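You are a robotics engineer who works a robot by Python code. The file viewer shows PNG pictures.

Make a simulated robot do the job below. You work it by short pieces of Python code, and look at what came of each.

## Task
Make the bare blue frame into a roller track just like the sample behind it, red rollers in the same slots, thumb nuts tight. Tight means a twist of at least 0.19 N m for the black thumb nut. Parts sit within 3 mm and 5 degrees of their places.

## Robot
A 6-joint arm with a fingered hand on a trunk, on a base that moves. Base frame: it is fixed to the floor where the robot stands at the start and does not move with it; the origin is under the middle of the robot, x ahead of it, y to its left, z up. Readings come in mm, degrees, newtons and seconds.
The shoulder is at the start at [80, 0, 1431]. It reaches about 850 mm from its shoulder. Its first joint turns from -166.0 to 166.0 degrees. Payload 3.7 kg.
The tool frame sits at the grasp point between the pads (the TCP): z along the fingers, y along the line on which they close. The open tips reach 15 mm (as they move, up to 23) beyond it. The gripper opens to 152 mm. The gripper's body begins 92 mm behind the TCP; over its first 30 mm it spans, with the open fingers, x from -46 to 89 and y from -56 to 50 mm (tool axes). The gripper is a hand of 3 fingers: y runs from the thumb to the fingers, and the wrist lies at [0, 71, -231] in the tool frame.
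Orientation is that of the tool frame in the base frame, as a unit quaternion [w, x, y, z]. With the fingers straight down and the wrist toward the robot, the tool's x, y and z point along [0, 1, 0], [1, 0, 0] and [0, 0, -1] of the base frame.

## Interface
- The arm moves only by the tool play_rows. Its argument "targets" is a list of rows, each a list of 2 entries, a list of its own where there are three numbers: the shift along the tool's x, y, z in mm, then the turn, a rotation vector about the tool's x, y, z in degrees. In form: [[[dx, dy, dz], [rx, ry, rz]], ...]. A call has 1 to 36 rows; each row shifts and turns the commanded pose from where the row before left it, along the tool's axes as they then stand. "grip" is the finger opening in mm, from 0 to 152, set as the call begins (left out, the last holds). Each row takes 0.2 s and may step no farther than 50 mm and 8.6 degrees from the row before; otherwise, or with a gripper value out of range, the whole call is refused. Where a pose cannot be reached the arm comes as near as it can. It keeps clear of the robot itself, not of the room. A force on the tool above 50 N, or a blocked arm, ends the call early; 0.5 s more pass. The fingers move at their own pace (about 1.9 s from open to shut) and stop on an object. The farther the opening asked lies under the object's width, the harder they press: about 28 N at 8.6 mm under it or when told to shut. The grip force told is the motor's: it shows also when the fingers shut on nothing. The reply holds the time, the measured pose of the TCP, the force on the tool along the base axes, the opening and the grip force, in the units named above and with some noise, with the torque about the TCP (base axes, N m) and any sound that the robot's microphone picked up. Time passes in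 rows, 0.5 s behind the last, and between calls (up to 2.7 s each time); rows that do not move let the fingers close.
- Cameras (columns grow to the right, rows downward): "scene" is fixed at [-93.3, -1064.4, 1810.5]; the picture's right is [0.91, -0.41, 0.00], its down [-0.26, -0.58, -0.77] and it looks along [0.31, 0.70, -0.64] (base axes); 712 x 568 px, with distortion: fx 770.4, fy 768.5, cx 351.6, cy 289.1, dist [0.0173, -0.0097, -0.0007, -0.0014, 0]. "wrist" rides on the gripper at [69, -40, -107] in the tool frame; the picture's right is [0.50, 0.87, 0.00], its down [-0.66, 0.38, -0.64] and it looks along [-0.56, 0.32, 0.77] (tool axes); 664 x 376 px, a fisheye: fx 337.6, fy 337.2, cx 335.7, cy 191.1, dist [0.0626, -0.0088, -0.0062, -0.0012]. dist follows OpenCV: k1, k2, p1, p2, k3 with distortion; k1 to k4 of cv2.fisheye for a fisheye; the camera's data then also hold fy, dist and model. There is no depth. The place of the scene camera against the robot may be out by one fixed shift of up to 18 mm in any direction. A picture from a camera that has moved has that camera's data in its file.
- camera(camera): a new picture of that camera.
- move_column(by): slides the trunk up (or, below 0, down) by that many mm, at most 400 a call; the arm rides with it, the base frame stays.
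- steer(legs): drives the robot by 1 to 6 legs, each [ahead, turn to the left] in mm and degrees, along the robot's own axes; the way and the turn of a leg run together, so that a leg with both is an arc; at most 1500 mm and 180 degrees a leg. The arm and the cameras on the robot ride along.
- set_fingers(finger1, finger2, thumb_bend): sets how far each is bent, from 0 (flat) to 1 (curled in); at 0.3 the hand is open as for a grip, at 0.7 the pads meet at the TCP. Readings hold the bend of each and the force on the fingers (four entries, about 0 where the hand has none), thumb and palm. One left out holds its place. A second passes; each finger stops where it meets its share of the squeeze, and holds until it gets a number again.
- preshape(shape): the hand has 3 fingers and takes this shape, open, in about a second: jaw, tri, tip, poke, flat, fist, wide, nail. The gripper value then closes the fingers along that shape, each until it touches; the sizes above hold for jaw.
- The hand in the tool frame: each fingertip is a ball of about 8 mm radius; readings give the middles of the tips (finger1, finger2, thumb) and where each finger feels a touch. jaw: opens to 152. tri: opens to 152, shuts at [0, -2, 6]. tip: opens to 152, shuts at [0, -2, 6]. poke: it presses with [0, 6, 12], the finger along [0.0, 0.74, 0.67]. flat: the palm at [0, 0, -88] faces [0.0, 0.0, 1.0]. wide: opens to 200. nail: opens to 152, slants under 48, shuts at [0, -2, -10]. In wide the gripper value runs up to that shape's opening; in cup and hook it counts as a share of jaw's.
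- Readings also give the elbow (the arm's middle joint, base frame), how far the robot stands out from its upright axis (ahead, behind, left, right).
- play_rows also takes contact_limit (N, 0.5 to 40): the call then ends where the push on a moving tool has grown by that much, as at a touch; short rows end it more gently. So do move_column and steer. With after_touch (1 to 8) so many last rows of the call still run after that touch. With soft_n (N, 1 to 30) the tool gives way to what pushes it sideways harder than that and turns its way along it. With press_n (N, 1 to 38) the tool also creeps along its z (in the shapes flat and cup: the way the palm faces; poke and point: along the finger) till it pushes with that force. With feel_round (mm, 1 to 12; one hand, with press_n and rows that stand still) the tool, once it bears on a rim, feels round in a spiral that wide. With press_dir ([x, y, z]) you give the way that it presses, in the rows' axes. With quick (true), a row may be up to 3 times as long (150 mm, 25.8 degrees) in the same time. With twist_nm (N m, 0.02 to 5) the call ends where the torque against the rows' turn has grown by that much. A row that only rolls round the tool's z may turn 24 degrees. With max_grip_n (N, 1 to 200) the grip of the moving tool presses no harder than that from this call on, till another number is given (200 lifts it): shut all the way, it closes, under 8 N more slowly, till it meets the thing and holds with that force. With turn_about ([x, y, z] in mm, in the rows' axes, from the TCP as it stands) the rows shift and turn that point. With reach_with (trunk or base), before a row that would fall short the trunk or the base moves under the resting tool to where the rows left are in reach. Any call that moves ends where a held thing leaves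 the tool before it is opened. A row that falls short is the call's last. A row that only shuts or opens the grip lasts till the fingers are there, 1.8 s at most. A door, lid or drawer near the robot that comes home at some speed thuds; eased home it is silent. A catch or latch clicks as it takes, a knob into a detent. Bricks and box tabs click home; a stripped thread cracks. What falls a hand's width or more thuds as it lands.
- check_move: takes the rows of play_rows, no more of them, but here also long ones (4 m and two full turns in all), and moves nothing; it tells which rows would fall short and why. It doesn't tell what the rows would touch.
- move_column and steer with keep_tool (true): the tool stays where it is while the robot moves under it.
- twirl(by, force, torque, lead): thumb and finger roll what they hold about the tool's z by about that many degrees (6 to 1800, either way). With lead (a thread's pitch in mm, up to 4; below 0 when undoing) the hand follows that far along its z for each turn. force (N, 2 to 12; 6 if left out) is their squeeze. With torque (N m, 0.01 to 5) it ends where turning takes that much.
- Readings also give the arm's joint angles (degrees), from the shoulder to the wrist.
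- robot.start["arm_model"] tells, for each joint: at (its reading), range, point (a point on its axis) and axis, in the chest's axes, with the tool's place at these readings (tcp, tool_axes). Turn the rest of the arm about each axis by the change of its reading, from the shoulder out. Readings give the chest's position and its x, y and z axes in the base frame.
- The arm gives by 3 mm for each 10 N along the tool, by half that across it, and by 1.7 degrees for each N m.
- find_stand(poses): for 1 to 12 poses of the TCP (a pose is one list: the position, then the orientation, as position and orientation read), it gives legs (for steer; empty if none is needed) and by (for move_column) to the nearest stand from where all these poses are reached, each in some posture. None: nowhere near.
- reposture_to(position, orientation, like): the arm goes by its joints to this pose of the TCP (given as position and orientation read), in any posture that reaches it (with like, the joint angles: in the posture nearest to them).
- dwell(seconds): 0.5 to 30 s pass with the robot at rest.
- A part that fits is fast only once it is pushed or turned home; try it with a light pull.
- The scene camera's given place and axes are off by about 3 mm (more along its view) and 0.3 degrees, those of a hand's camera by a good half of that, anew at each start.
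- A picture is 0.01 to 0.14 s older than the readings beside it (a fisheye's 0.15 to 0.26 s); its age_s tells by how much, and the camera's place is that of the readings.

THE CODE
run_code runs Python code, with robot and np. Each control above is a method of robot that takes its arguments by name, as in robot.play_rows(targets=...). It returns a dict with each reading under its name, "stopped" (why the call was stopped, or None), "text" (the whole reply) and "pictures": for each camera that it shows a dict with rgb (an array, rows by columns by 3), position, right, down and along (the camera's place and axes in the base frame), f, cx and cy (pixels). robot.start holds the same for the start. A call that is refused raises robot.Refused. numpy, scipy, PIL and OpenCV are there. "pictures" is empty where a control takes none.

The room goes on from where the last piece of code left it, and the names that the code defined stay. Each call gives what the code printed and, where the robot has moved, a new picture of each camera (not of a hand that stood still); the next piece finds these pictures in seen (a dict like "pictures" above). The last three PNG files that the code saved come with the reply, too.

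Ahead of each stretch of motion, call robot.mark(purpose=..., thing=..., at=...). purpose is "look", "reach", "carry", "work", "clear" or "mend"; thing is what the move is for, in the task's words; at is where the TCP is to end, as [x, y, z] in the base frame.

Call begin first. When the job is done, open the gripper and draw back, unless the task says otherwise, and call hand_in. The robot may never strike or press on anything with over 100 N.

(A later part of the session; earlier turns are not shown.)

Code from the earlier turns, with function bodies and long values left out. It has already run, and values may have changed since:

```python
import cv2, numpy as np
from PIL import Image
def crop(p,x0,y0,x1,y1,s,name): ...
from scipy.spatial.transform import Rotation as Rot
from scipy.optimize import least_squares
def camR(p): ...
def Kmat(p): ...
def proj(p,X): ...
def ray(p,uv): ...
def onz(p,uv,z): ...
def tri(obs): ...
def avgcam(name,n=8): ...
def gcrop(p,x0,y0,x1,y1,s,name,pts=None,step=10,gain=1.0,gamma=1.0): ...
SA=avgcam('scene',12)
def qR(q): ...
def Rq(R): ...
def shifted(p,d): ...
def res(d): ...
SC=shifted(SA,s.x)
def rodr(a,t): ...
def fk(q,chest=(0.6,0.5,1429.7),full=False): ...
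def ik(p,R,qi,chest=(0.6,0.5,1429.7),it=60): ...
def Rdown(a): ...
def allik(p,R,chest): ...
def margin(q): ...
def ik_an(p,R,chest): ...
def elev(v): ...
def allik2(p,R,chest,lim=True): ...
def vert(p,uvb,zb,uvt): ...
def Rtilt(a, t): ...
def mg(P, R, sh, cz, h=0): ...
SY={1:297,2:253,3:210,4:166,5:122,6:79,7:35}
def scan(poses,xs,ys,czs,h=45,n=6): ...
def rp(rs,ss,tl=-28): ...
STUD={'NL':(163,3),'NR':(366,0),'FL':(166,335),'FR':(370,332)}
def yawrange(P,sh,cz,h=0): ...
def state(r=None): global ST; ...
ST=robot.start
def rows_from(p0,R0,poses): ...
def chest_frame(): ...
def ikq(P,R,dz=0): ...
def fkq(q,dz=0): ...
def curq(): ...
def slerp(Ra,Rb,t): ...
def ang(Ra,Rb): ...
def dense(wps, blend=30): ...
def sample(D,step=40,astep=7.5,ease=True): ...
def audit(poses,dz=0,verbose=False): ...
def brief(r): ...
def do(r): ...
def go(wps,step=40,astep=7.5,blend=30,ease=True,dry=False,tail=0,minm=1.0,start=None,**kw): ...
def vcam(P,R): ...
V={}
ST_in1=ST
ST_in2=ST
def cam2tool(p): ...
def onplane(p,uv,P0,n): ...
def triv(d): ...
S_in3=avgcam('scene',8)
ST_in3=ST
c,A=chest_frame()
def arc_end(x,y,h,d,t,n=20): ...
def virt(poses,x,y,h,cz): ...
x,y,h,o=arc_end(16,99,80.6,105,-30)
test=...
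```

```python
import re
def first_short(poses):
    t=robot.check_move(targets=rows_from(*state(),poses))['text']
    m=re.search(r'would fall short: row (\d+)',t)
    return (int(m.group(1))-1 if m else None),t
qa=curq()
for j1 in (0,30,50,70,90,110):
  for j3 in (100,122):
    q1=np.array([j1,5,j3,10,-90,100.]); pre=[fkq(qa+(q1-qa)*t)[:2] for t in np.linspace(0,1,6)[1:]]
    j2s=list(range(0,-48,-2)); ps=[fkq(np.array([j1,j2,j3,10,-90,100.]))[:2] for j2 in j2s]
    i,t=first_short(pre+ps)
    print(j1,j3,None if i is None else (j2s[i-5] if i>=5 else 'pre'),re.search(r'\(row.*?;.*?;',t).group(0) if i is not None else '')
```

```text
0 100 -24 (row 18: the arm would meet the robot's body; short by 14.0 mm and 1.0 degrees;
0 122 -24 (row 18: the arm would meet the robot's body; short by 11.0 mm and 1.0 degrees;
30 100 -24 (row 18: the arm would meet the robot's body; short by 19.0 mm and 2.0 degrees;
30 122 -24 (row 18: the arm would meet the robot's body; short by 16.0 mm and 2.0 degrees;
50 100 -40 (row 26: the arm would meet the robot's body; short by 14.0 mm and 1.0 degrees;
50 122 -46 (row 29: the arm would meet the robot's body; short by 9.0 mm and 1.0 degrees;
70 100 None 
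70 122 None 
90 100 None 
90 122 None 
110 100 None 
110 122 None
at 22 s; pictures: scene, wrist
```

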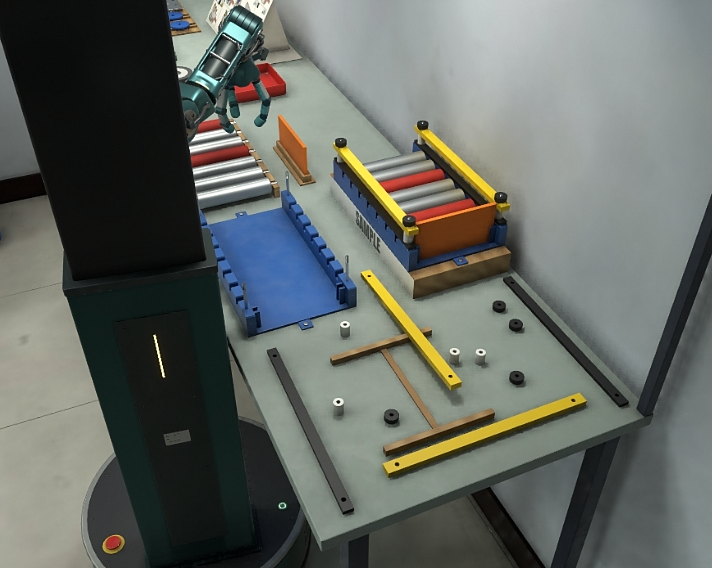

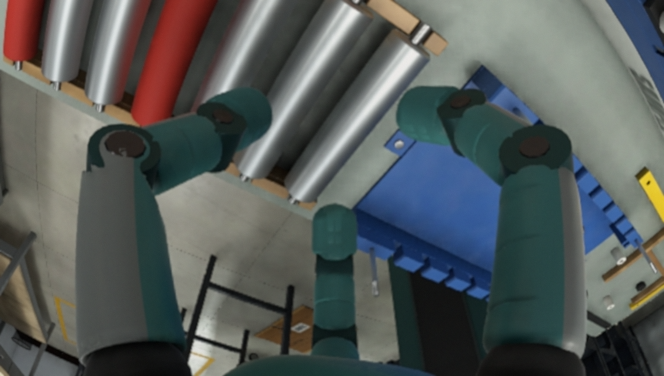

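```python
x,y,h,o=arc_end(16,99,80.6,88,-24); print(x,y,h,np.round(o[::3]))
test=[((267,418,900),Rtilt(270,20)),((267,418,855),Rtilt(270,20)),((267,418,945),Rtilt(270,5)),((266,335,960),Rtilt(270,-18))]+[((265,SY[s],z),Rtilt(270,-30)) for s,z in ((1,920),(2,920),(2,860),(2,920),(3,920),(3,860),(3,920),(5,920),(7,915),(7,860),(7,915),(3,930))]+[((266,335,960),Rtilt(270,-18)),((269,742,900),Rdown(270)),((269,742,855),Rdown(270))]
i,t=first_short(virt(test,x,y,h,1465)); print(t)
if i is None:
    r=do(robot.steer(legs=[[88,-24]],keep_tool=True))
    print(r['robot x, y, heading'],r['joint angles'],r['chest position'])
```

```text
47.87550971739341 180.33671414539967 56.59999999999994 [116. 113. 110. 108. 107. 105. 105.]
every row is in reach
fingertips at the last pose, as now bent (base frame): [[24.0, 698.0, 849.0], [-34.0, 672.0, 850.0], [-27.0, 735.0, 850.0]]
t 26.4 stop None | p [318.9, 471.9, 1000.1] hd -88.05 z [-0.004, -0.0, -1.0] | F [0.6, 0.3, 0.2] M [0.0, 0.02, 0.02] | w 55.2 gf 0.0 [0.0, 0.0, 0.0, 0.0, 0.0, 0.1] | cz 1466.4
[50.0, 182.7, 56.9] [23.2, 0.2, 0.0, 121.1, 33.4, -96.4, 133.2] [49.2, 179.8, 1466.4]
at 26 s; pictures: scene, wrist
```

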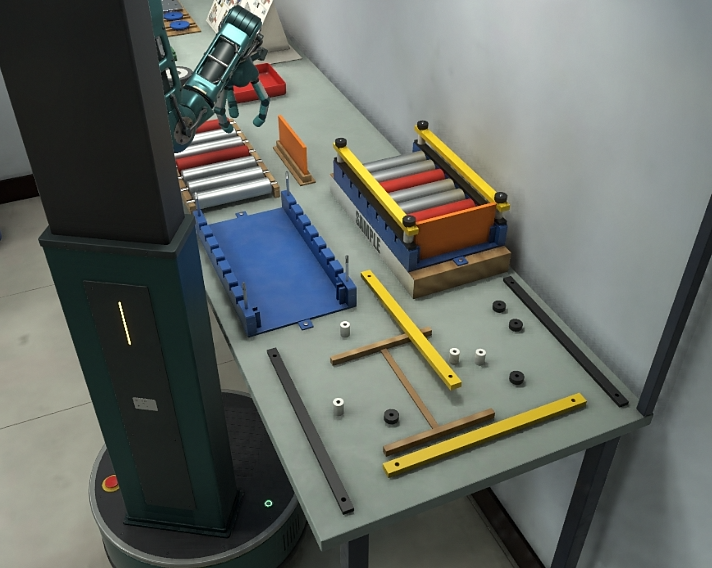

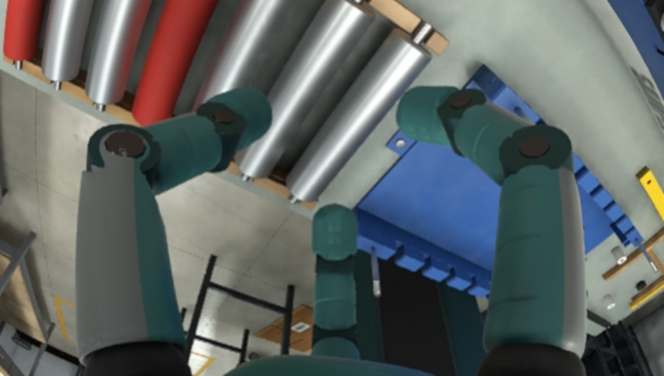

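```python
r=do(robot.dwell(seconds=0.5))
STS={'st':robot.start,'in1':ST_in1,'in2':ST_in2,'in3':ST_in3}; SS={}
def snap(k,n=6,scene=True):
    V[k]=avgcam('wrist',n); STS[k]={a:b for a,b in ST.items() if a!='pictures'}
    if scene: SS[k]=avgcam('scene',n)
    p_,R_=cam2tool(V[k]); print(k,'cam-tcp',p_,'read',ST['position'],'drot',np.degrees(Rot.from_matrix(R_.T@qR(ST['orientation'])).as_rotvec()))
snap('in4')
for k in ('in2','in3','in4'):
    print(k,V[k]['position'],V[k]['along']*100,V[k]['right']*100,proj(V[k],[(265.8,362,825),(321,-92,844)]).round(1).tolist())
gcrop(V['in3'],345,110,425,180,8,'a.png',step=5);gcrop(V['in4'],345,110,425,180,8,'b.png',step=5)
gcrop(V['in4'],340,190,510,320,8,'c.png',gamma=0.7)
```

```text
t 26.9 stop None | p [318.8, 471.9, 1000.1] hd -88.05 z [-0.004, -0.0, -1.0] | F [0.0, 0.2, -0.6] M [0.01, 0.03, -0.04] | w 55.2 gf 0.0 [0.0, 0.0, 0.0, 0.0, 0.1, 0.0] | cz 1466.4
in4 cam-tcp [318.66 471.12 999.52] read [318.8, 471.9, 1000.1] drot [ 0.14 -0.04 -0.03]
in2 [ 389.3  512.8 1105.9] [-55.18 -33.99 -76.16] [ 52.93 -84.84  -0.48] [[399.6, 150.0], [620.7, 262.4]]
in3 [ 389.5  513.6 1107. ] [-54.98 -34.02 -76.29] [ 52.95 -84.83  -0.32] [[399.4, 150.5], [620.1, 262.3]]
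in4 [ 386.9  513.7 1106.2] [-54.98 -34.11 -76.25] [ 52.83 -84.91  -0.11] [[400.8, 148.7], [621.4, 260.9]]
at 27 s; pictures: scene, wrist, a.png, b.png, c.png
```

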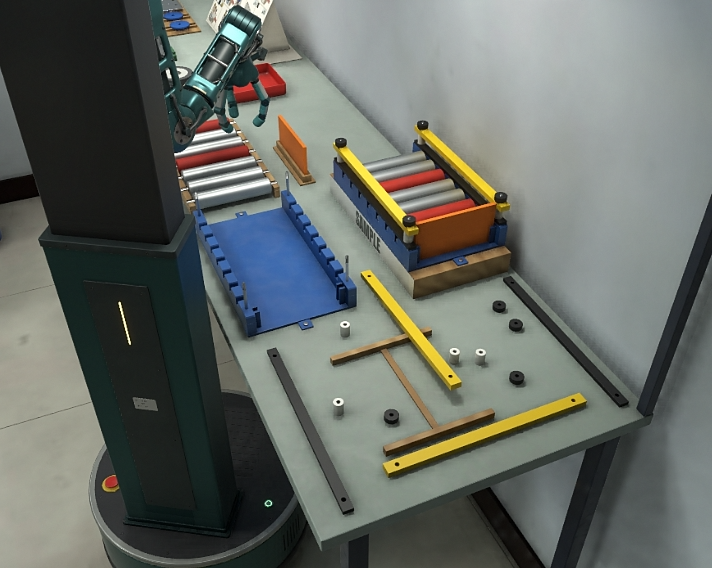

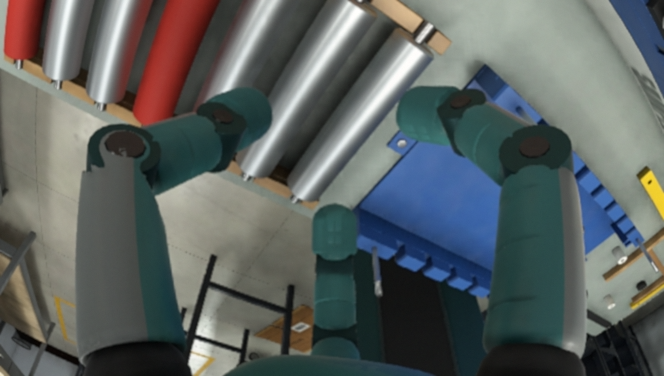

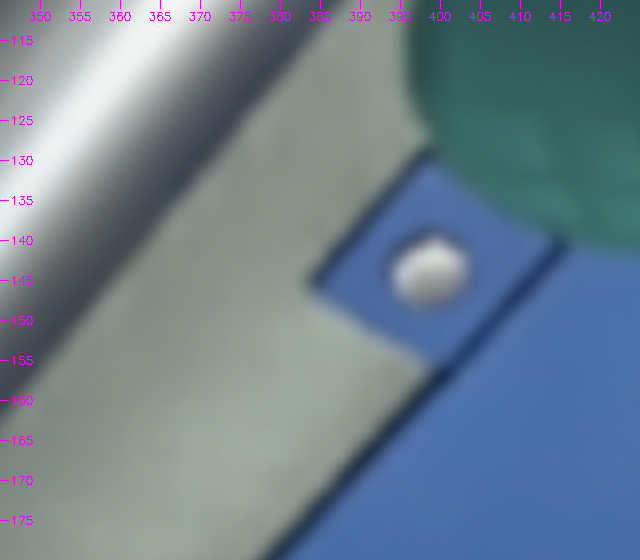

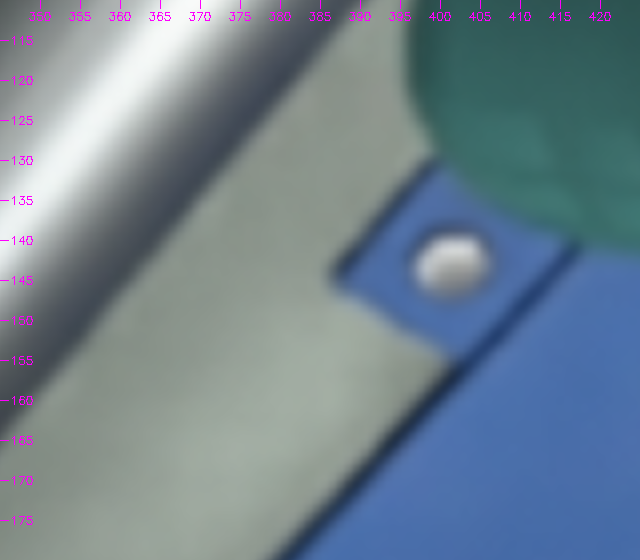

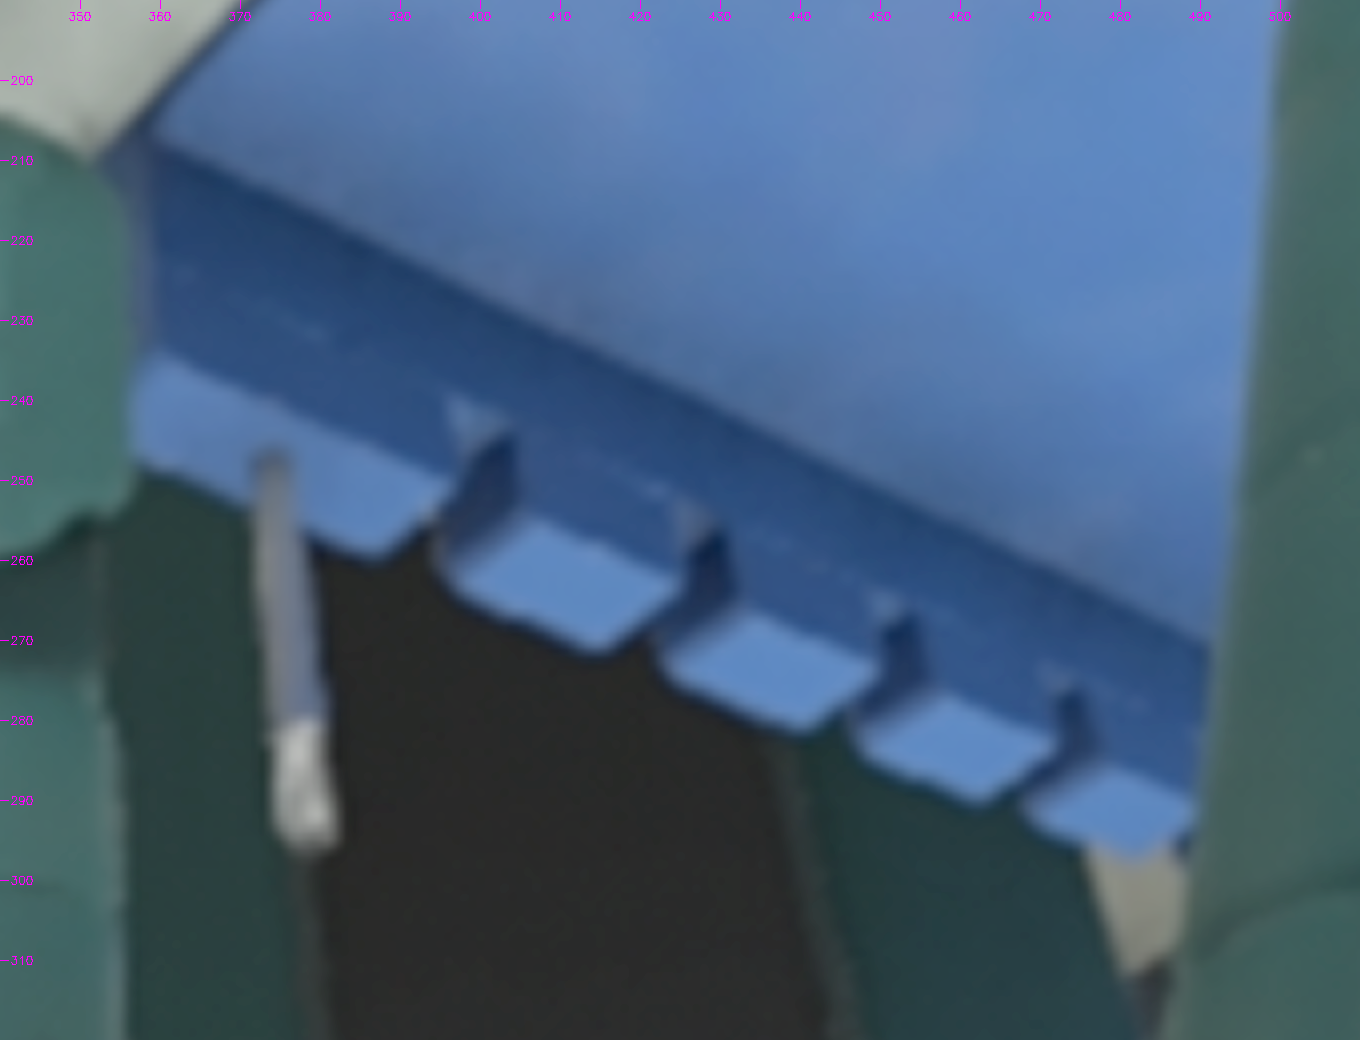

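```python
from scipy.ndimage import map_coordinates, gaussian_filter
FP=dict(cx=265.,cy=166.,yaw=-0.7,z0=820.,Wi=92.,Wo=110.,Lh=190.,H=50.,tf=4.,pit=44.,v0=0.,ws=9.,wc=15.,zs=30.,us=101.,vs=166.,Hs=110.)
def Fpose(F): return np.array([F['cx'],F['cy'],F['z0']]),rodr(np.array([0,0,1.]),np.radians(F['yaw']))
def F2W(F,X): o,R=Fpose(F); return np.atleast_2d(np.array(X,float))@R.T+o
def frame_edges(F):
    E=[]; Wi,Wo,Lh,H,tf=F['Wi'],F['Wo'],F['Lh'],F['H'],F['tf']
    vk=[F['v0']+(k-3)*F['pit'] for k in range(7)]
    seg=list(zip([-Lh]+[v+F['wc']/2 for v in vk],[v-F['wc']/2 for v in vk]+[Lh]))
    for s in (-1,1):
        for a,b in seg:
            E+=[((s*Wi,a,H),(s*Wi,b,H),4),((s*Wo,a,H),(s*Wo,b,H),4),((s*Wi,a,H),(s*Wo,a,H),3),((s*Wi,b,H),(s*Wo,b,H),3)]
        for v in vk:
            for e in (-1,1):
                for w in (Wi,Wo): E.append(((s*w,v+e*F['ws']/2,F['zs']+2),(s*w,v+e*F['ws']/2,H-4),2))
        E+=[((s*Wo,-Lh,0),(s*Wo,Lh,0),24),((s*Wi,-Lh+40,tf),(s*Wi,Lh,tf),24)]
        for e in (-1,1):
            E+=[((s*Wo,e*Lh,0),(s*Wo,e*Lh,H),6),((s*Wi,e*Lh,tf),(s*Wi,e*Lh,H),6)]
            E+=[((s*Wo,e*Lh,0),(s*16,e*Lh,0),10)]
    A=np.array([e[0] for e in E]);B=np.array([e[1] for e in E]); n=[e[2] for e in E]
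    idx=np.repeat(np.arange(len(E)),n); t=np.concatenate([(np.arange(k)+1)/(k+1) for k in n])
    P=A[idx]+(B-A)[idx]*t[:,None]; D=(B-A)[idx]; D/=np.linalg.norm(D,axis=1)[:,None]
    o,R=Fpose(F); return P@R.T+o,D@R.T
def frame_boxes(F):
    Wi,Wo,Lh,H,tf=F['Wi'],F['Wo'],F['Lh'],F['H'],F['tf']; vk=[F['v0']+(k-3)*F['pit'] for k in range(7)]
    Bx=[((-Wo,-Lh,0),(Wo,Lh,tf))]
    for u0,u1 in ((-Wo,-Wi),(Wi,Wo)):
        Bx.append(((u0,-Lh,0),(u1,Lh,F['zs'])))
        for a,b in zip([-Lh]+[v+F['ws']/2 for v in vk],[v-F['ws']/2 for v in vk]+[Lh]): Bx.append(((u0,a,0),(u1,b,H-2)))
        for a,b in zip([-Lh]+[v+F['wc']/2 for v in vk],[v-F['wc']/2 for v in vk]+[Lh]): Bx.append(((u0,a,0),(u1,b,H)))
    return np.array(Bx)
def visible(F,P,cpos,extra=None):
    o,R=Fpose(F); Pl=(P-o)@R; c=(np.array(cpos)-o)@R; Bx=frame_boxes(F)
    if extra is not None: Bx=np.concatenate([Bx,np.array(extra,float)])
    d=c-Pl; d/=np.linalg.norm(d,axis=1)[:,None]; lo=Bx[:,0]+0.15; hi=Bx[:,1]-0.15
    t0=(lo[None]-Pl[:,None])/d[:,None]; t1=(hi[None]-Pl[:,None])/d[:,None]
    tn=np.minimum(t0,t1).max(2); tx=np.maximum(t0,t1).min(2)
    return ~((tx>np.maximum(tn,0.1)).any(1))
def adj(p,d6):
    # move camera: d6 = shift (camera axes, mm) and turn (camera axes, deg)
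    q=dict(p); M=camR(p); q['position']=np.array(p['position'])+M.T@d6[:3]
    q['right'],q['down'],q['along']=Rot.from_rotvec(np.radians(d6[3:])).as_matrix().T@M; return q
def isblue(c): return (c[...,2]>c[...,0]*1.45+3)&(c[...,2]>c[...,1]*1.18+2)
def find_edges(p,P,D,rng=3.,test=isblue,thr=5.,both=False):
    im=p.get('_f')
    if im is None: im=gaussian_filter(p['rgb'].astype(float),(0.5,0.5,0))
    uv=proj(p,P); t=proj(p,P+D*0.5)-uv; t/=np.linalg.norm(t,axis=1)[:,None]+1e-12; n=np.c_[-t[:,1],t[:,0]]
    s=np.arange(-rng-2,rng+2.01,0.25); Hh,Ww=im.shape[:2]
    prof=0
    for o in (-0.8,0,0.8):
        xy=uv[:,None]+n[:,None]*s[None,:,None]+o*t[:,None]
        prof=prof+np.stack([map_coordinates(im[...,c],[xy[...,1],xy[...,0]],order=1,mode='nearest') for c in range(3)],-1)/3
    g=np.linalg.norm(prof[:,4:]-prof[:,:-4],axis=2); sg=s[2:-2]
    gi=g*np.exp(-0.5*(sg/(rng*1.0))**2)[None]; gi[:,np.abs(sg)>rng]=0
    k=gi.argmax(1); ar=np.arange(len(P))
    for _ in range(4):
        k=np.clip(k,1,len(sg)-2); k=k+(g[ar,k+1]>g[ar,k])*1-((g[ar,k-1]>g[ar,k])&(g[ar,k+1]<=g[ar,k]))*1
    k=np.clip(k,4,len(sg)-5); gm=g[ar,k]
    w=np.maximum(g[ar[:,None],k[:,None]+np.arange(-4,5)]-0.6*gm[:,None],0); off=(w*sg[k[:,None]+np.arange(-4,5)]).sum(1)/(w.sum(1)+1e-9)
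    ca=prof[ar,np.clip(k+2-7,0,len(s)-1)]; cb=prof[ar,np.clip(k+2+7,0,len(s)-1)]
    ok=(gm>thr)&(np.abs(off)<rng)&(uv[:,0]>4)&(uv[:,0]<Ww-5)&(uv[:,1]>4)&(uv[:,1]<Hh-5)&(((P-p['position'])@camR(p)[2])>10)
    if test is not None: ok&=(test(ca)|test(cb))
    return ok,uv+n*off[:,None],n,gm,ca,cb
def overlay(p,P,name,box=None,s=3,extra=None,gamma=0.8):
    uv=proj(p,P); Hh,Ww=p['rgb'].shape[:2]
    if box is None:
        m=(uv[:,0]>0)&(uv[:,0]<Ww)&(uv[:,1]>0)&(uv[:,1]<Hh); box=(max(0,int(uv[m,0].min())-15),max(0,int(uv[m,1].min())-15),min(Ww,int(uv[m,0].max())+15),min(Hh,int(uv[m,1].max())+15))
        s=min(8,1300/(box[2]-box[0]),1100/(box[3]-box[1]))
    a=gcrop(p,*box,s,None,gamma=gamma,step=10 if s>3.5 else 20)
    for u,v in uv:
        if abs(u)<2000 and abs(v)<2000: cv2.circle(a,(int(round((u-box[0])*s)),int(round((v-box[1])*s))),1,(0,255,0),-1)
    if extra is not None:
        for u,v in extra: cv2.circle(a,(int(round((u-box[0])*s)),int(round((v-box[1])*s))),1,(255,0,0),-1)
    Image.fromarray(a).save(name)
P,D=frame_edges(FP)
for p,nm in ((SC,'a.png'),(V['in4'],'b.png'),(V['in1'],'c.png')):
    m=visible(FP,P,p['position']); overlay(p,P[m],nm)
```

```text
at 27 s; pictures: a.png, b.png, c.png
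```

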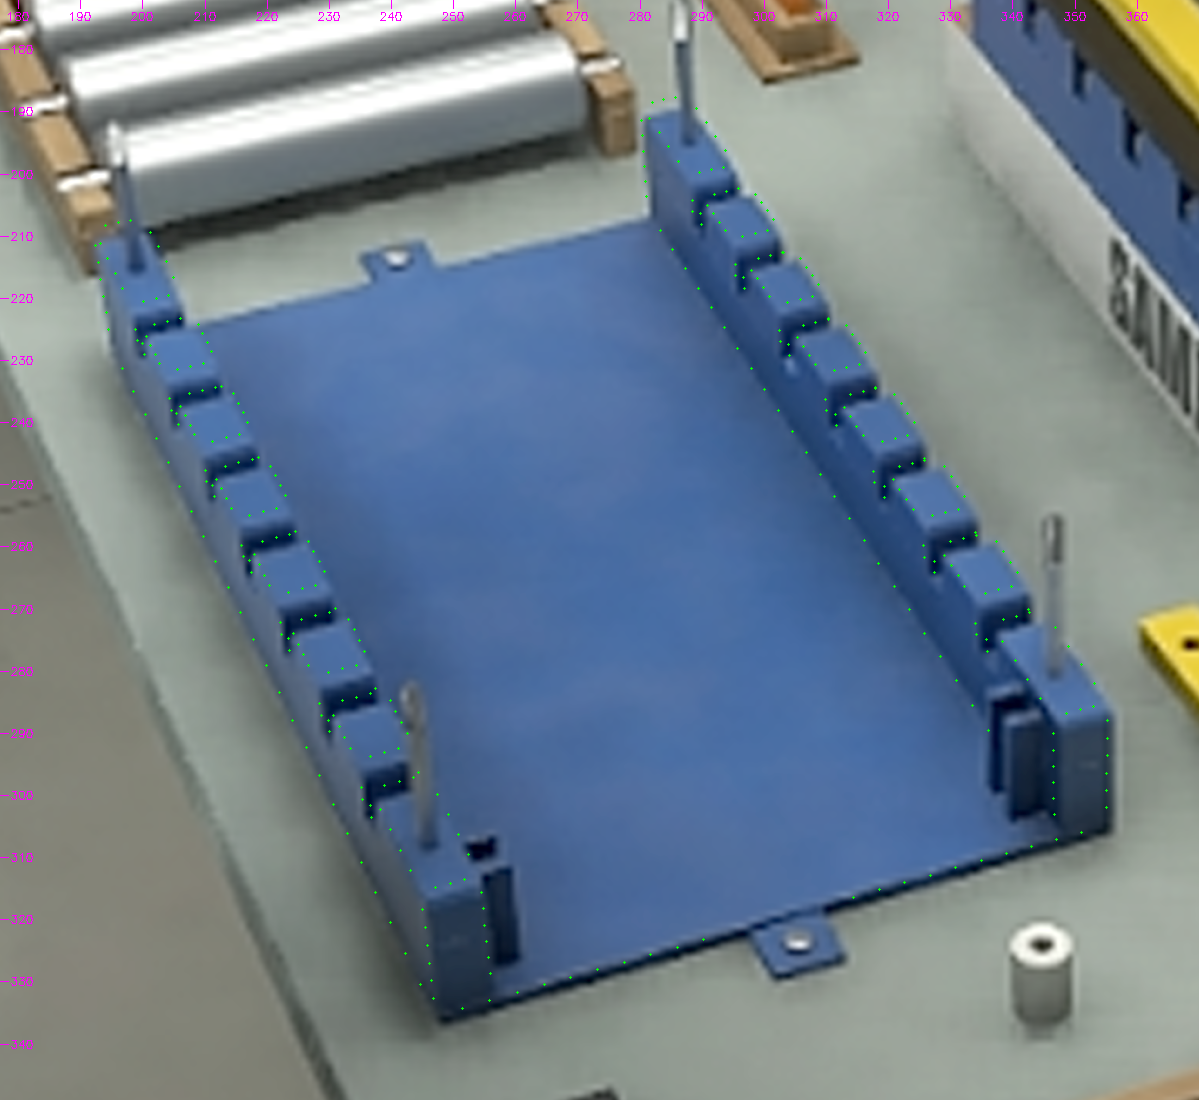

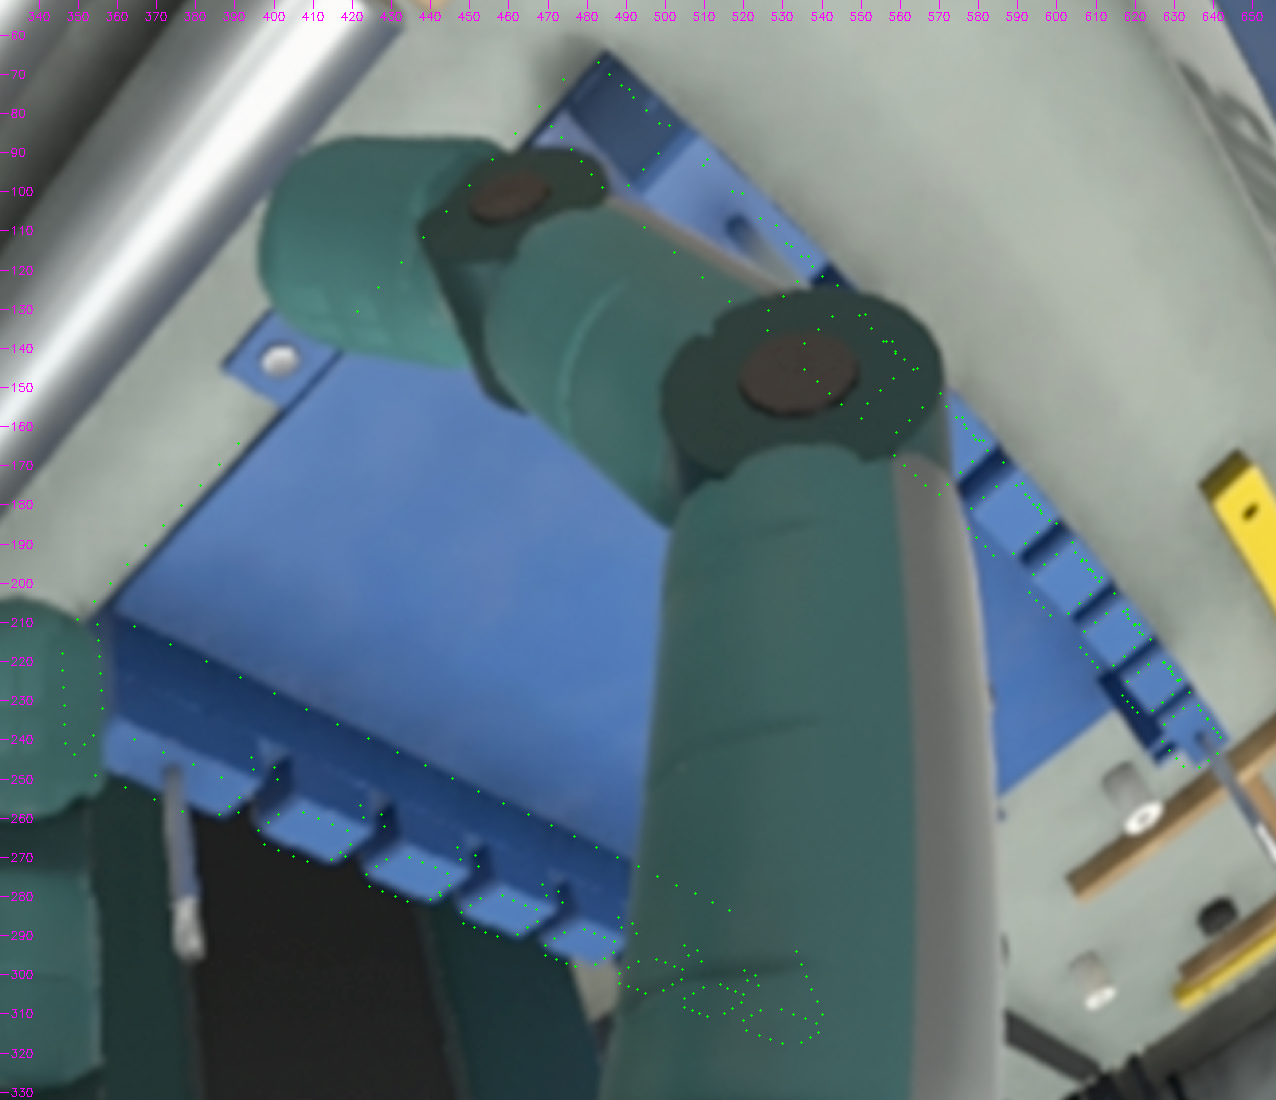

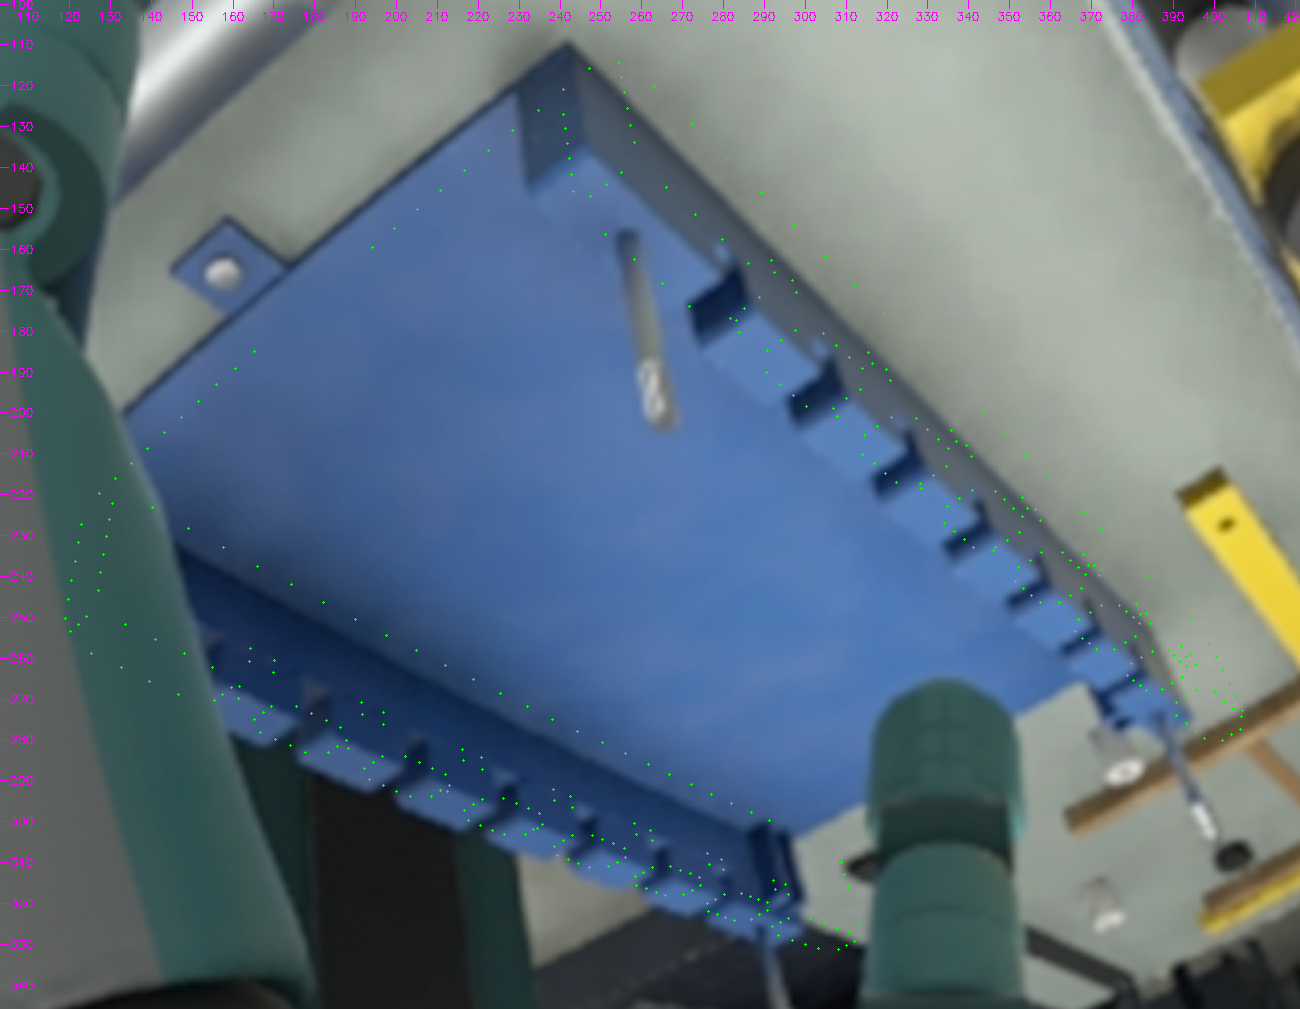

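```python
def fpt(F,nm):
    if nm[0] in 'bt' and nm[1:] in STUD:
        u=F['us']*(1 if nm[2]=='R' else -1); v=F['vs']*(1 if nm[1]=='F' else -1); return F2W(F,(u,v,F['H'] if nm[0]=='b' else F['Hs']))[0]
    return F2W(F,{'cFRo':(F['Wo'],F['Lh'],0),'cFRot':(F['Wo'],F['Lh'],F['H']),'cFRit':(F['Wi'],F['Lh'],F['H'])}[nm])[0]
FREE={'tabF':[266,362,826],'y1a':[430,34,831],'s1':[321,-92,844],'s2':[234,-263,844],'b1a':[180,-98,825],'snut':[491,-6,978],'s4':[512,-259,844],'y2b':[602,-411,830]}
OBS={'S':{'tabF':(241,213.4),'y1a':(368.8,275.5),'s1':(344.7,323.9),'s2':(338,401.5),'b1a':(274.3,355.3),'snut':(408.6,218.6),'s4':(480.5,351.8),'y2b':(572.9,400),
          'bNL':(246,307.6),'bNR':(346.7,280.3),'bFL':(198.8,215),'bFR':(288,194.6),'tNL':(243,282.5),'tNR':(346.3,255.5),'tFR':(286.5,171.4)},
     'st':{'y1a':(172.5,144.7),'snut':(173,269.5),'b1a':(25.5,146),'s2':(50,227.5),'s4':(183,283),'y2b':(210.5,322.5)},
     'in1':{'tabF':(157.8,165.6),'cFRo':(242,109),'cFRot':(246.3,135.7),'cFRit':(232.6,145.2),'bFR':(256.5,157.3),'tFR':(265,201.5),'y1a':(403.2,227.4),'s1':(378.3,287.8),'tNR':(399,303),'s2':(374.3,324)},
     'in4':{'tabF':(401.4,143.1),'cFRo':(484.8,63.7),'bFL':(374,247.8),'tFL':(378.6,294.8),'bFR':(519,109.3),'y1a':(649.5,181.7),'s1':(622.3,259.8),'s2':(611,305.3),'bNR':(637,239.2)},
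     'in3':{'tabF':(398.8,144)}}
V['S']=SA
LOOSE={'in1'}
CAL={'mount':np.zeros(6),'scene':np.zeros(6),'view':{}}
def vcor(k,C=None):
    C=C or CAL
    if V[k]['model']!='fisheye': return adj(V[k],C['scene'])
    return adj(V[k],C['mount']+C['view'].get(k,np.zeros(6)))
EX={}
def bundle(views,fkeys,rounds=(4,3,2,2),verbose=True):
    global FP
    for rng in rounds:
        ED={}
        if rng:
            P,D=frame_edges(FP)
            for k in views:
                p=vcor(k); m=visible(FP,P,p['position'],EX.get(k)); ok,uv,n,gm,_,_=find_edges(p,P,D,rng if k!='S' else min(rng,2)); ok&=m
                ED[k]=(np.where(ok)[0],uv[ok],n[ok])
        fn=list(FREE); wv=[k for k in views if k!='S']
        x0=np.r_[[FP[k] for k in fkeys],CAL['mount'],CAL['scene'],np.concatenate([CAL['view'].get(k,np.zeros(6)) for k in wv]),np.ravel([FREE[k] for k in fn])]
        def unpack(x):
            F=dict(FP); F.update(zip(fkeys,x)); i=len(fkeys); C={'mount':x[i:i+6],'scene':x[i+6:i+12],'view':{k:x[i+12+6*j:i+18+6*j] for j,k in enumerate(wv)}}
            return F,C,dict(zip(fn,x[i+12+6*len(wv):].reshape(-1,3)))
        def soft(r,c): return np.sign(r)*c*np.sqrt(np.log1p((r/c)**2))
        def res(x,info=False):
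            F,C,Fr=unpack(x); r=[C['mount']/[1.5,1.5,1.5,.2,.2,.2],C['scene']/[10,10,10,.3,.3,.3]]; P,_=frame_edges(F)
            r.append(np.ravel([(Fr[k]-np.array(FREE[k]))/100 for k in fn]))
            for k in views:
                p=vcor(k,C)
                if k!='S': r.append(C['view'][k]/np.array([.6,.6,.6,.1,.1,.1])/(30 if k in LOOSE else 1))
                e1=e2=[]
                if k in OBS:
                    X=[Fr[nm] if nm in Fr else fpt(F,nm) for nm in OBS[k]]; e1=(proj(p,X)-np.array(list(OBS[k].values()))); r.append(soft(e1.ravel()/0.5,2))
                if k in ED and len(ED[k][0]):
                    i,uv,n=ED[k]; e2=((proj(p,P[i])-uv)*n).sum(1); r.append(soft(e2,0.5)/0.8)
                if info: print(k,'edges',len(e2),'med %.2f'%(np.median(np.abs(e2)) if len(e2) else 0),'view',C['view'].get(k),{nm:np.round(e,1).tolist() for nm,e in zip(OBS.get(k,[]),e1) if np.abs(e).max()>0.8})
            return np.concatenate(r)
        s=least_squares(res,x0,max_nfev=15); F,C,Fr=unpack(s.x); FP=F; CAL['mount']=C['mount'];CAL['scene']=C['scene'];CAL['view'].update(C['view']); FREE.update(Fr)
    if verbose:
        res(s.x,True); sd=np.sqrt(np.diag(np.linalg.inv(s.jac.T@s.jac)))
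        print({k:(round(float(FP[k]),2),round(float(e),2)) for k,e in zip(fkeys,sd)}); print('mount',CAL['mount'],sd[len(fkeys):len(fkeys)+6],'scene',CAL['scene']); print({k:np.round(v,1).tolist() for k,v in FREE.items()})
FP.update(H=48.,cy=164.)
bundle(['S','st','in1','in3','in4'],['cx','cy','yaw','z0','Hs','us','vs'],rounds=(0,),verbose=False)
bundle(['S','st','in1','in3','in4'],[k for k in FP if k not in ('zs',)])
P,D=frame_edges(FP)
for k,nm in (('S','a.png'),('in4','b.png'),('in1','c.png')):
    p=vcor(k); m=visible(FP,P,p['position']); overlay(p,P[m],nm)
```

```text
S edges 383 med 0.12 view None {'bFL': [0.3, 0.9]}
st edges 41 med 0.18 view [ 0.28  0.25 -0.12 -0.03 -0.   -0.  ] {'s2': [0.8, 0.1]}
in1 edges 306 med 0.20 view [ 6.01 -0.36 -0.02 -0.09  1.67 -0.77] {'cFRo': [0.1, -0.9], 'cFRit': [-1.2, 1.7]}
in3 edges 272 med 0.21 view [0.49 0.39 0.66 0.02 0.03 0.05] {}
in4 edges 273 med 0.20 view [-0.57 -0.34 -0.31 -0.    0.01 -0.05] {'cFRo': [-0.1, -1.1], 'bFR': [-0.9, -0.3], 'bNR': [-1.0, -1.0]}
{'cx': (268.08, 1.6), 'cy': (162.36, 1.76), 'yaw': (-0.7, 0.15), 'z0': (820.66, 2.24), 'Wi': (92.06, 0.46), 'Wo': (110.01, 0.55), 'Lh': (189.0, 0.96), 'H': (49.62, 0.49), 'tf': (6.14, 0.5), 'pit': (43.84, 0.22), 'v0': (0.22, 0.26), 'ws': (12.29, 0.4), 'wc': (12.31, 0.3), 'us': (101.09, 0.54), 'vs': (163.93, 0.86), 'Hs': (109.22, 0.78)}
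mount [ 1.21  1.89  1.43 -0.05  0.14 -0.  ] [0.86 1.15 1.27 0.09 0.11 0.12] scene [-9.83  1.7   7.07  0.08  0.18  0.14]
{'tabF': [270.7, 363.8, 826.0], 'y1a': [432.1, 33.3, 834.3], 's1': [323.7, -91.2, 845.8], 's2': [235.8, -260.6, 845.0], 'b1a': [182.7, -98.0, 827.9], 'snut': [494.3, -5.6, 979.5], 's4': [512.8, -258.0, 845.7], 'y2b': [601.6, -410.6, 832.7]}
at 27 s; pictures: a.png, b.png, c.png
```

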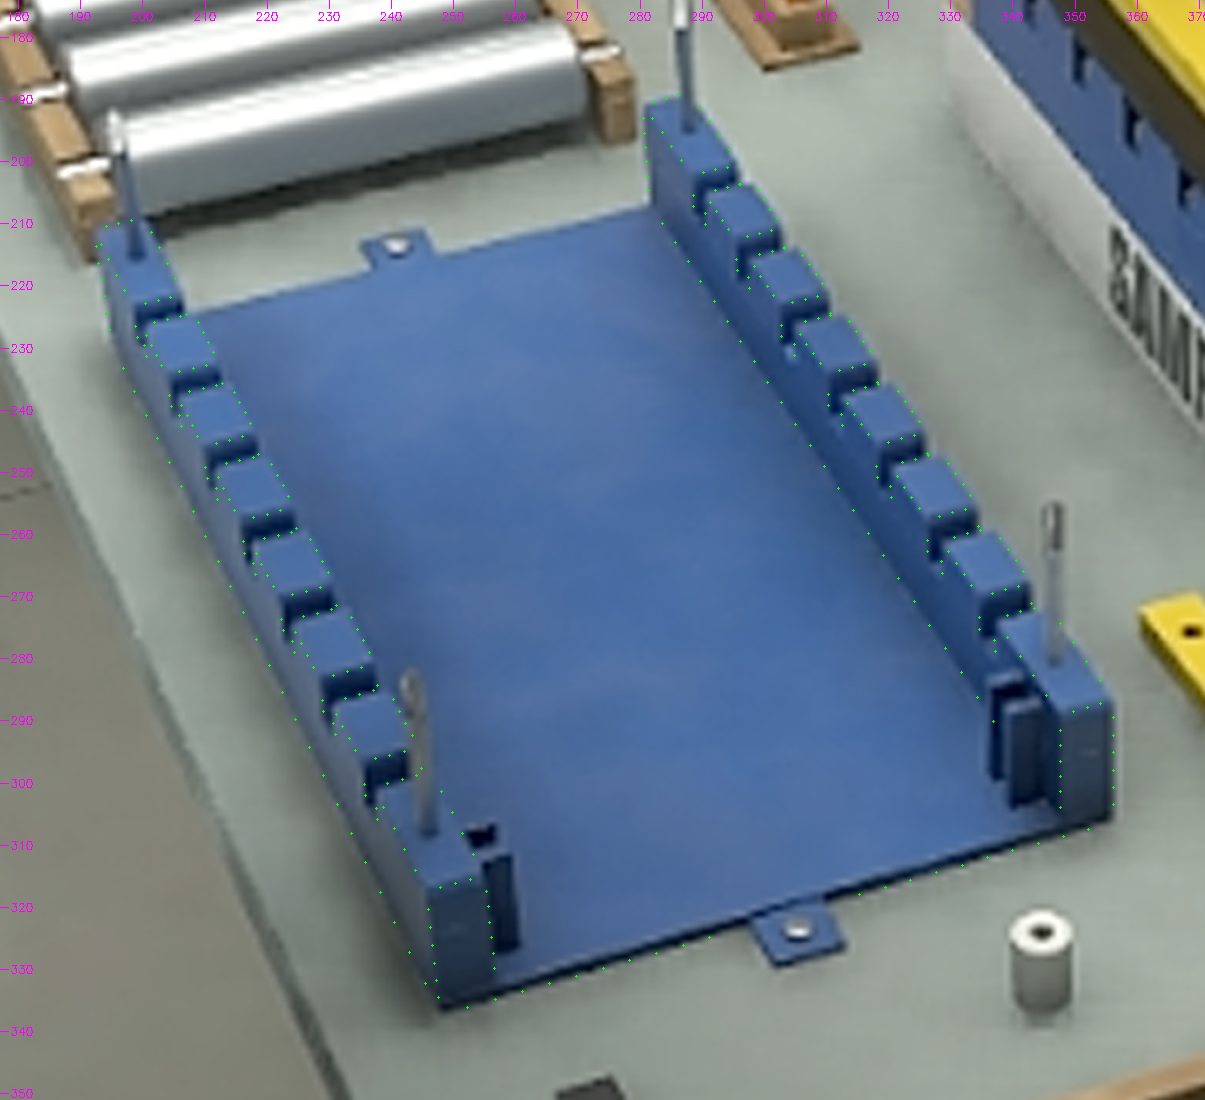

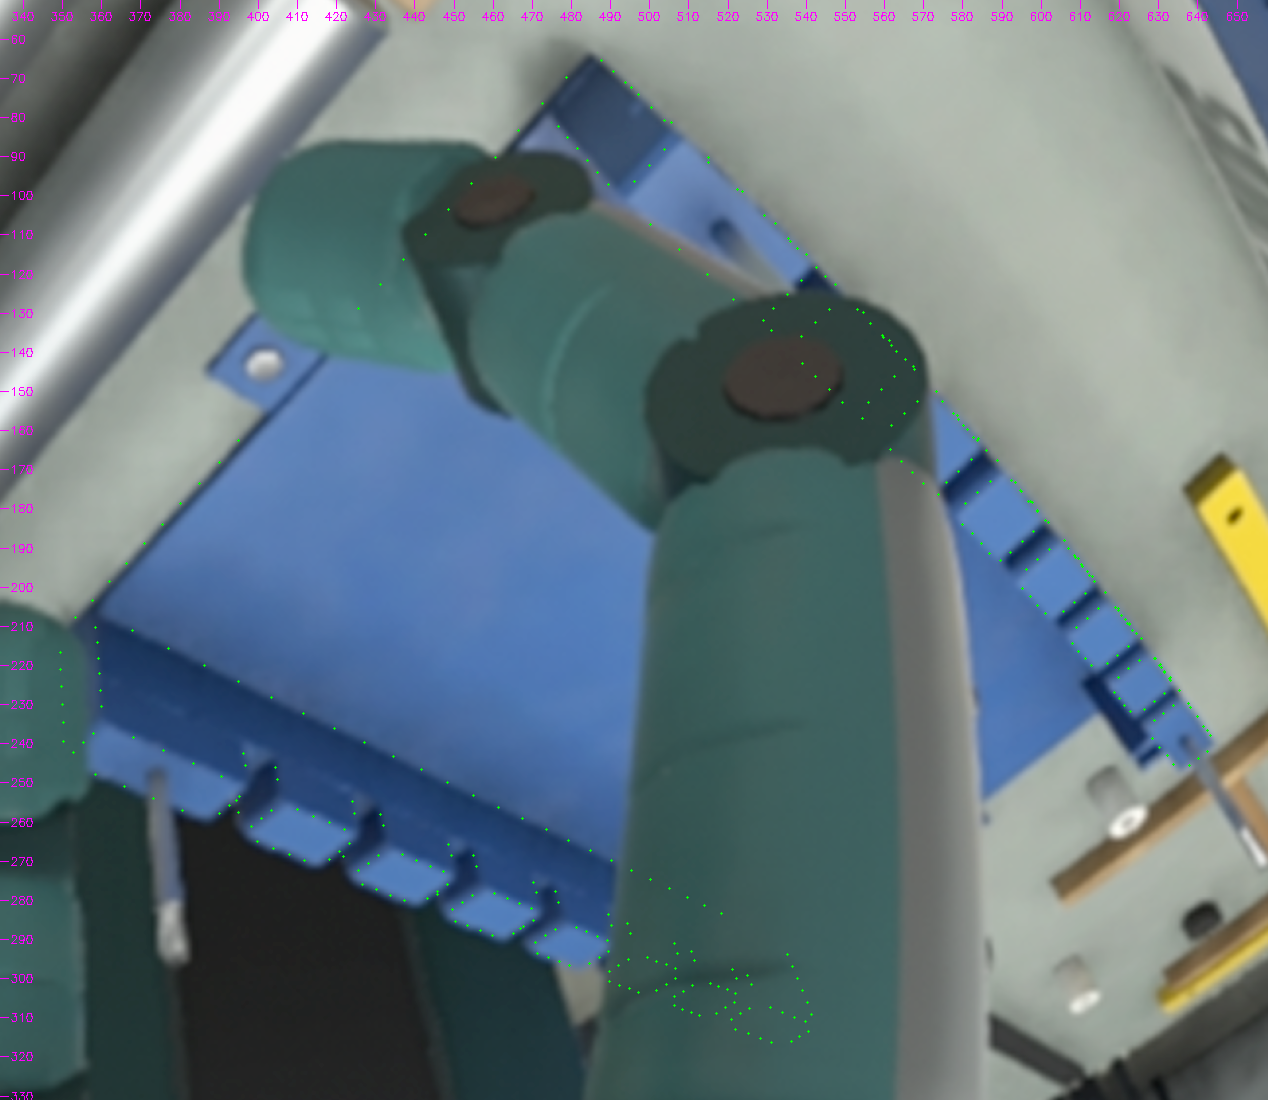

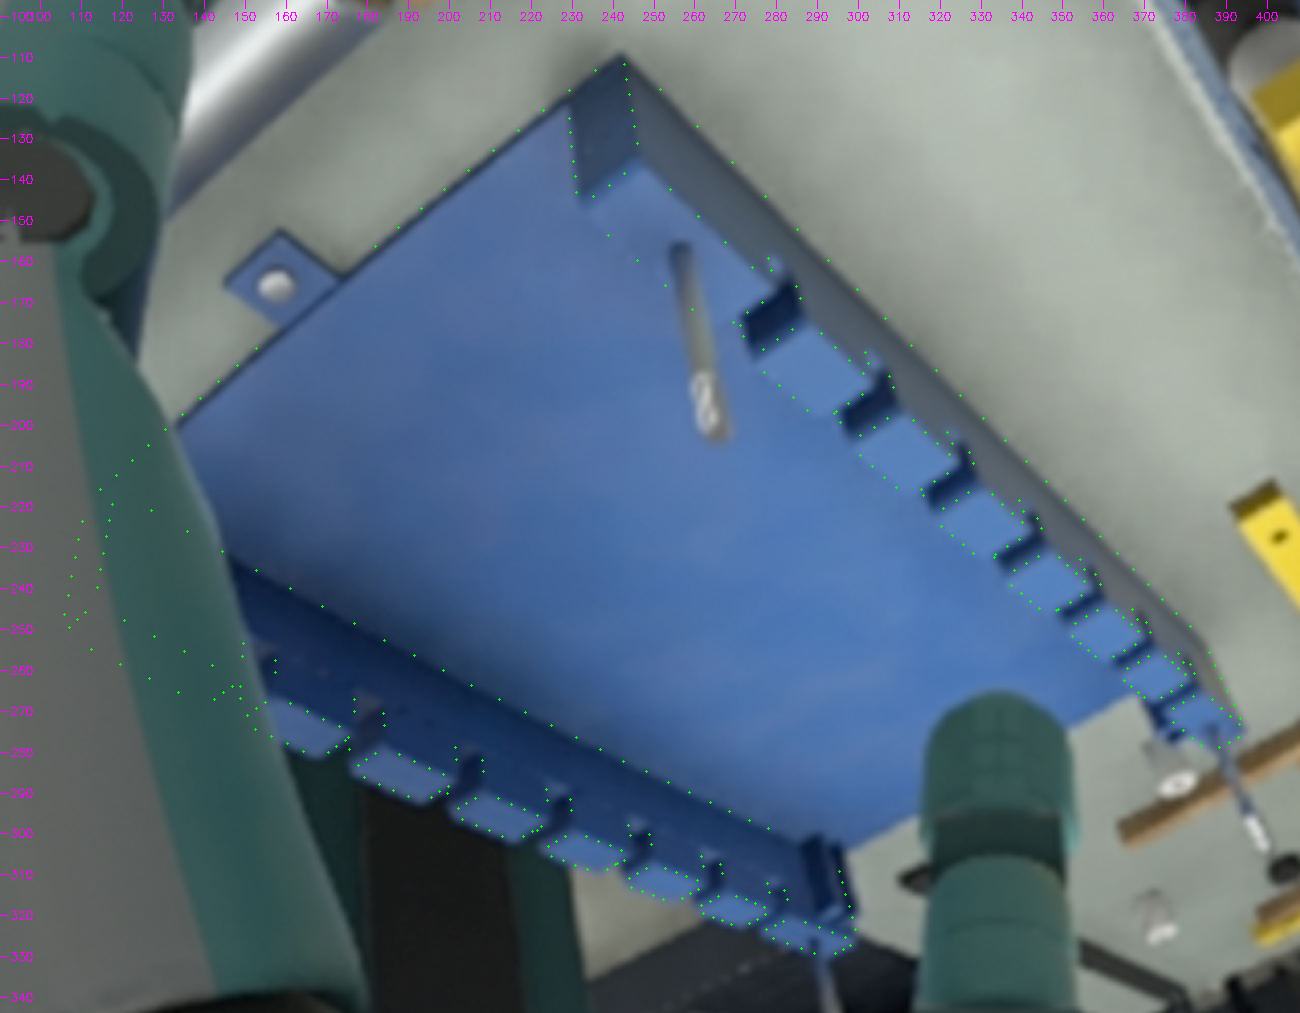

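```python
def cyl_pts(c,a,d,R,t0,t1,n=12,ends=(0,0),ne=24):
    c=np.array(c,float);a=np.array(a,float);d=np.array(d,float); w=c-a; w-=d*(w@d); L=np.linalg.norm(w); nn=w/L; b=np.cross(d,nn); ca=R/L; sa=np.sqrt(1-ca*ca)
    ts=t0+(t1-t0)*(np.arange(n)+.5)/n
    P=[a+d*t+R*(ca*nn+s*sa*b) for s in (-1,1) for t in ts]; D=[d]*len(P)
    for e,t in zip(ends,(t0,t1)):
        if e:
            for th in (np.linspace(-1.3,1.3,ne//2) if e==1 else np.linspace(-np.pi,np.pi,ne,endpoint=False)):
                P.append(a+d*t+R*(np.cos(th)*nn+np.sin(th)*b)); D.append(-np.sin(th)*nn+np.cos(th)*b)
    return np.array(P),np.array(D)
RK=dict(x=271.,y=419.,z=848.,yaw=-0.7,pit=54.,R=17.5,hl=88.,ra=4.5,ha=106.)
def rack_pts(K,c,rs=range(7)):
    d=np.array([np.cos(np.radians(K['yaw'])),np.sin(np.radians(K['yaw'])),0]); e=np.array([-d[1],d[0],0]); P=[];D=[]
    for i in rs:
        a=np.array([K['x'],K['y'],K['z']])+e*K['pit']*i
        for args in ((K['R'],-K['hl'],K['hl'],12,(1,1)),(K['ra'],K['hl']+4,K['ha'],3,(0,1),8),(K['ra'],-K['ha'],-K['hl']-8,2,(1,0),8)):
            p_,d_=cyl_pts(c,a,d,*args); P.append(p_);D.append(d_)
    return np.vstack(P),np.vstack(D)
for k,nm,box,s in (('S','a.png',(145,110,290,220),8),('in4','b.png',(130,0,460,220),4),('in1','c.png',(0,0,220,200),5)):
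    p=vcor(k); overlay(p,rack_pts(RK,p['position'])[0],nm,box,s)
```

```text
at 27 s; pictures: a.png, b.png, c.png
```

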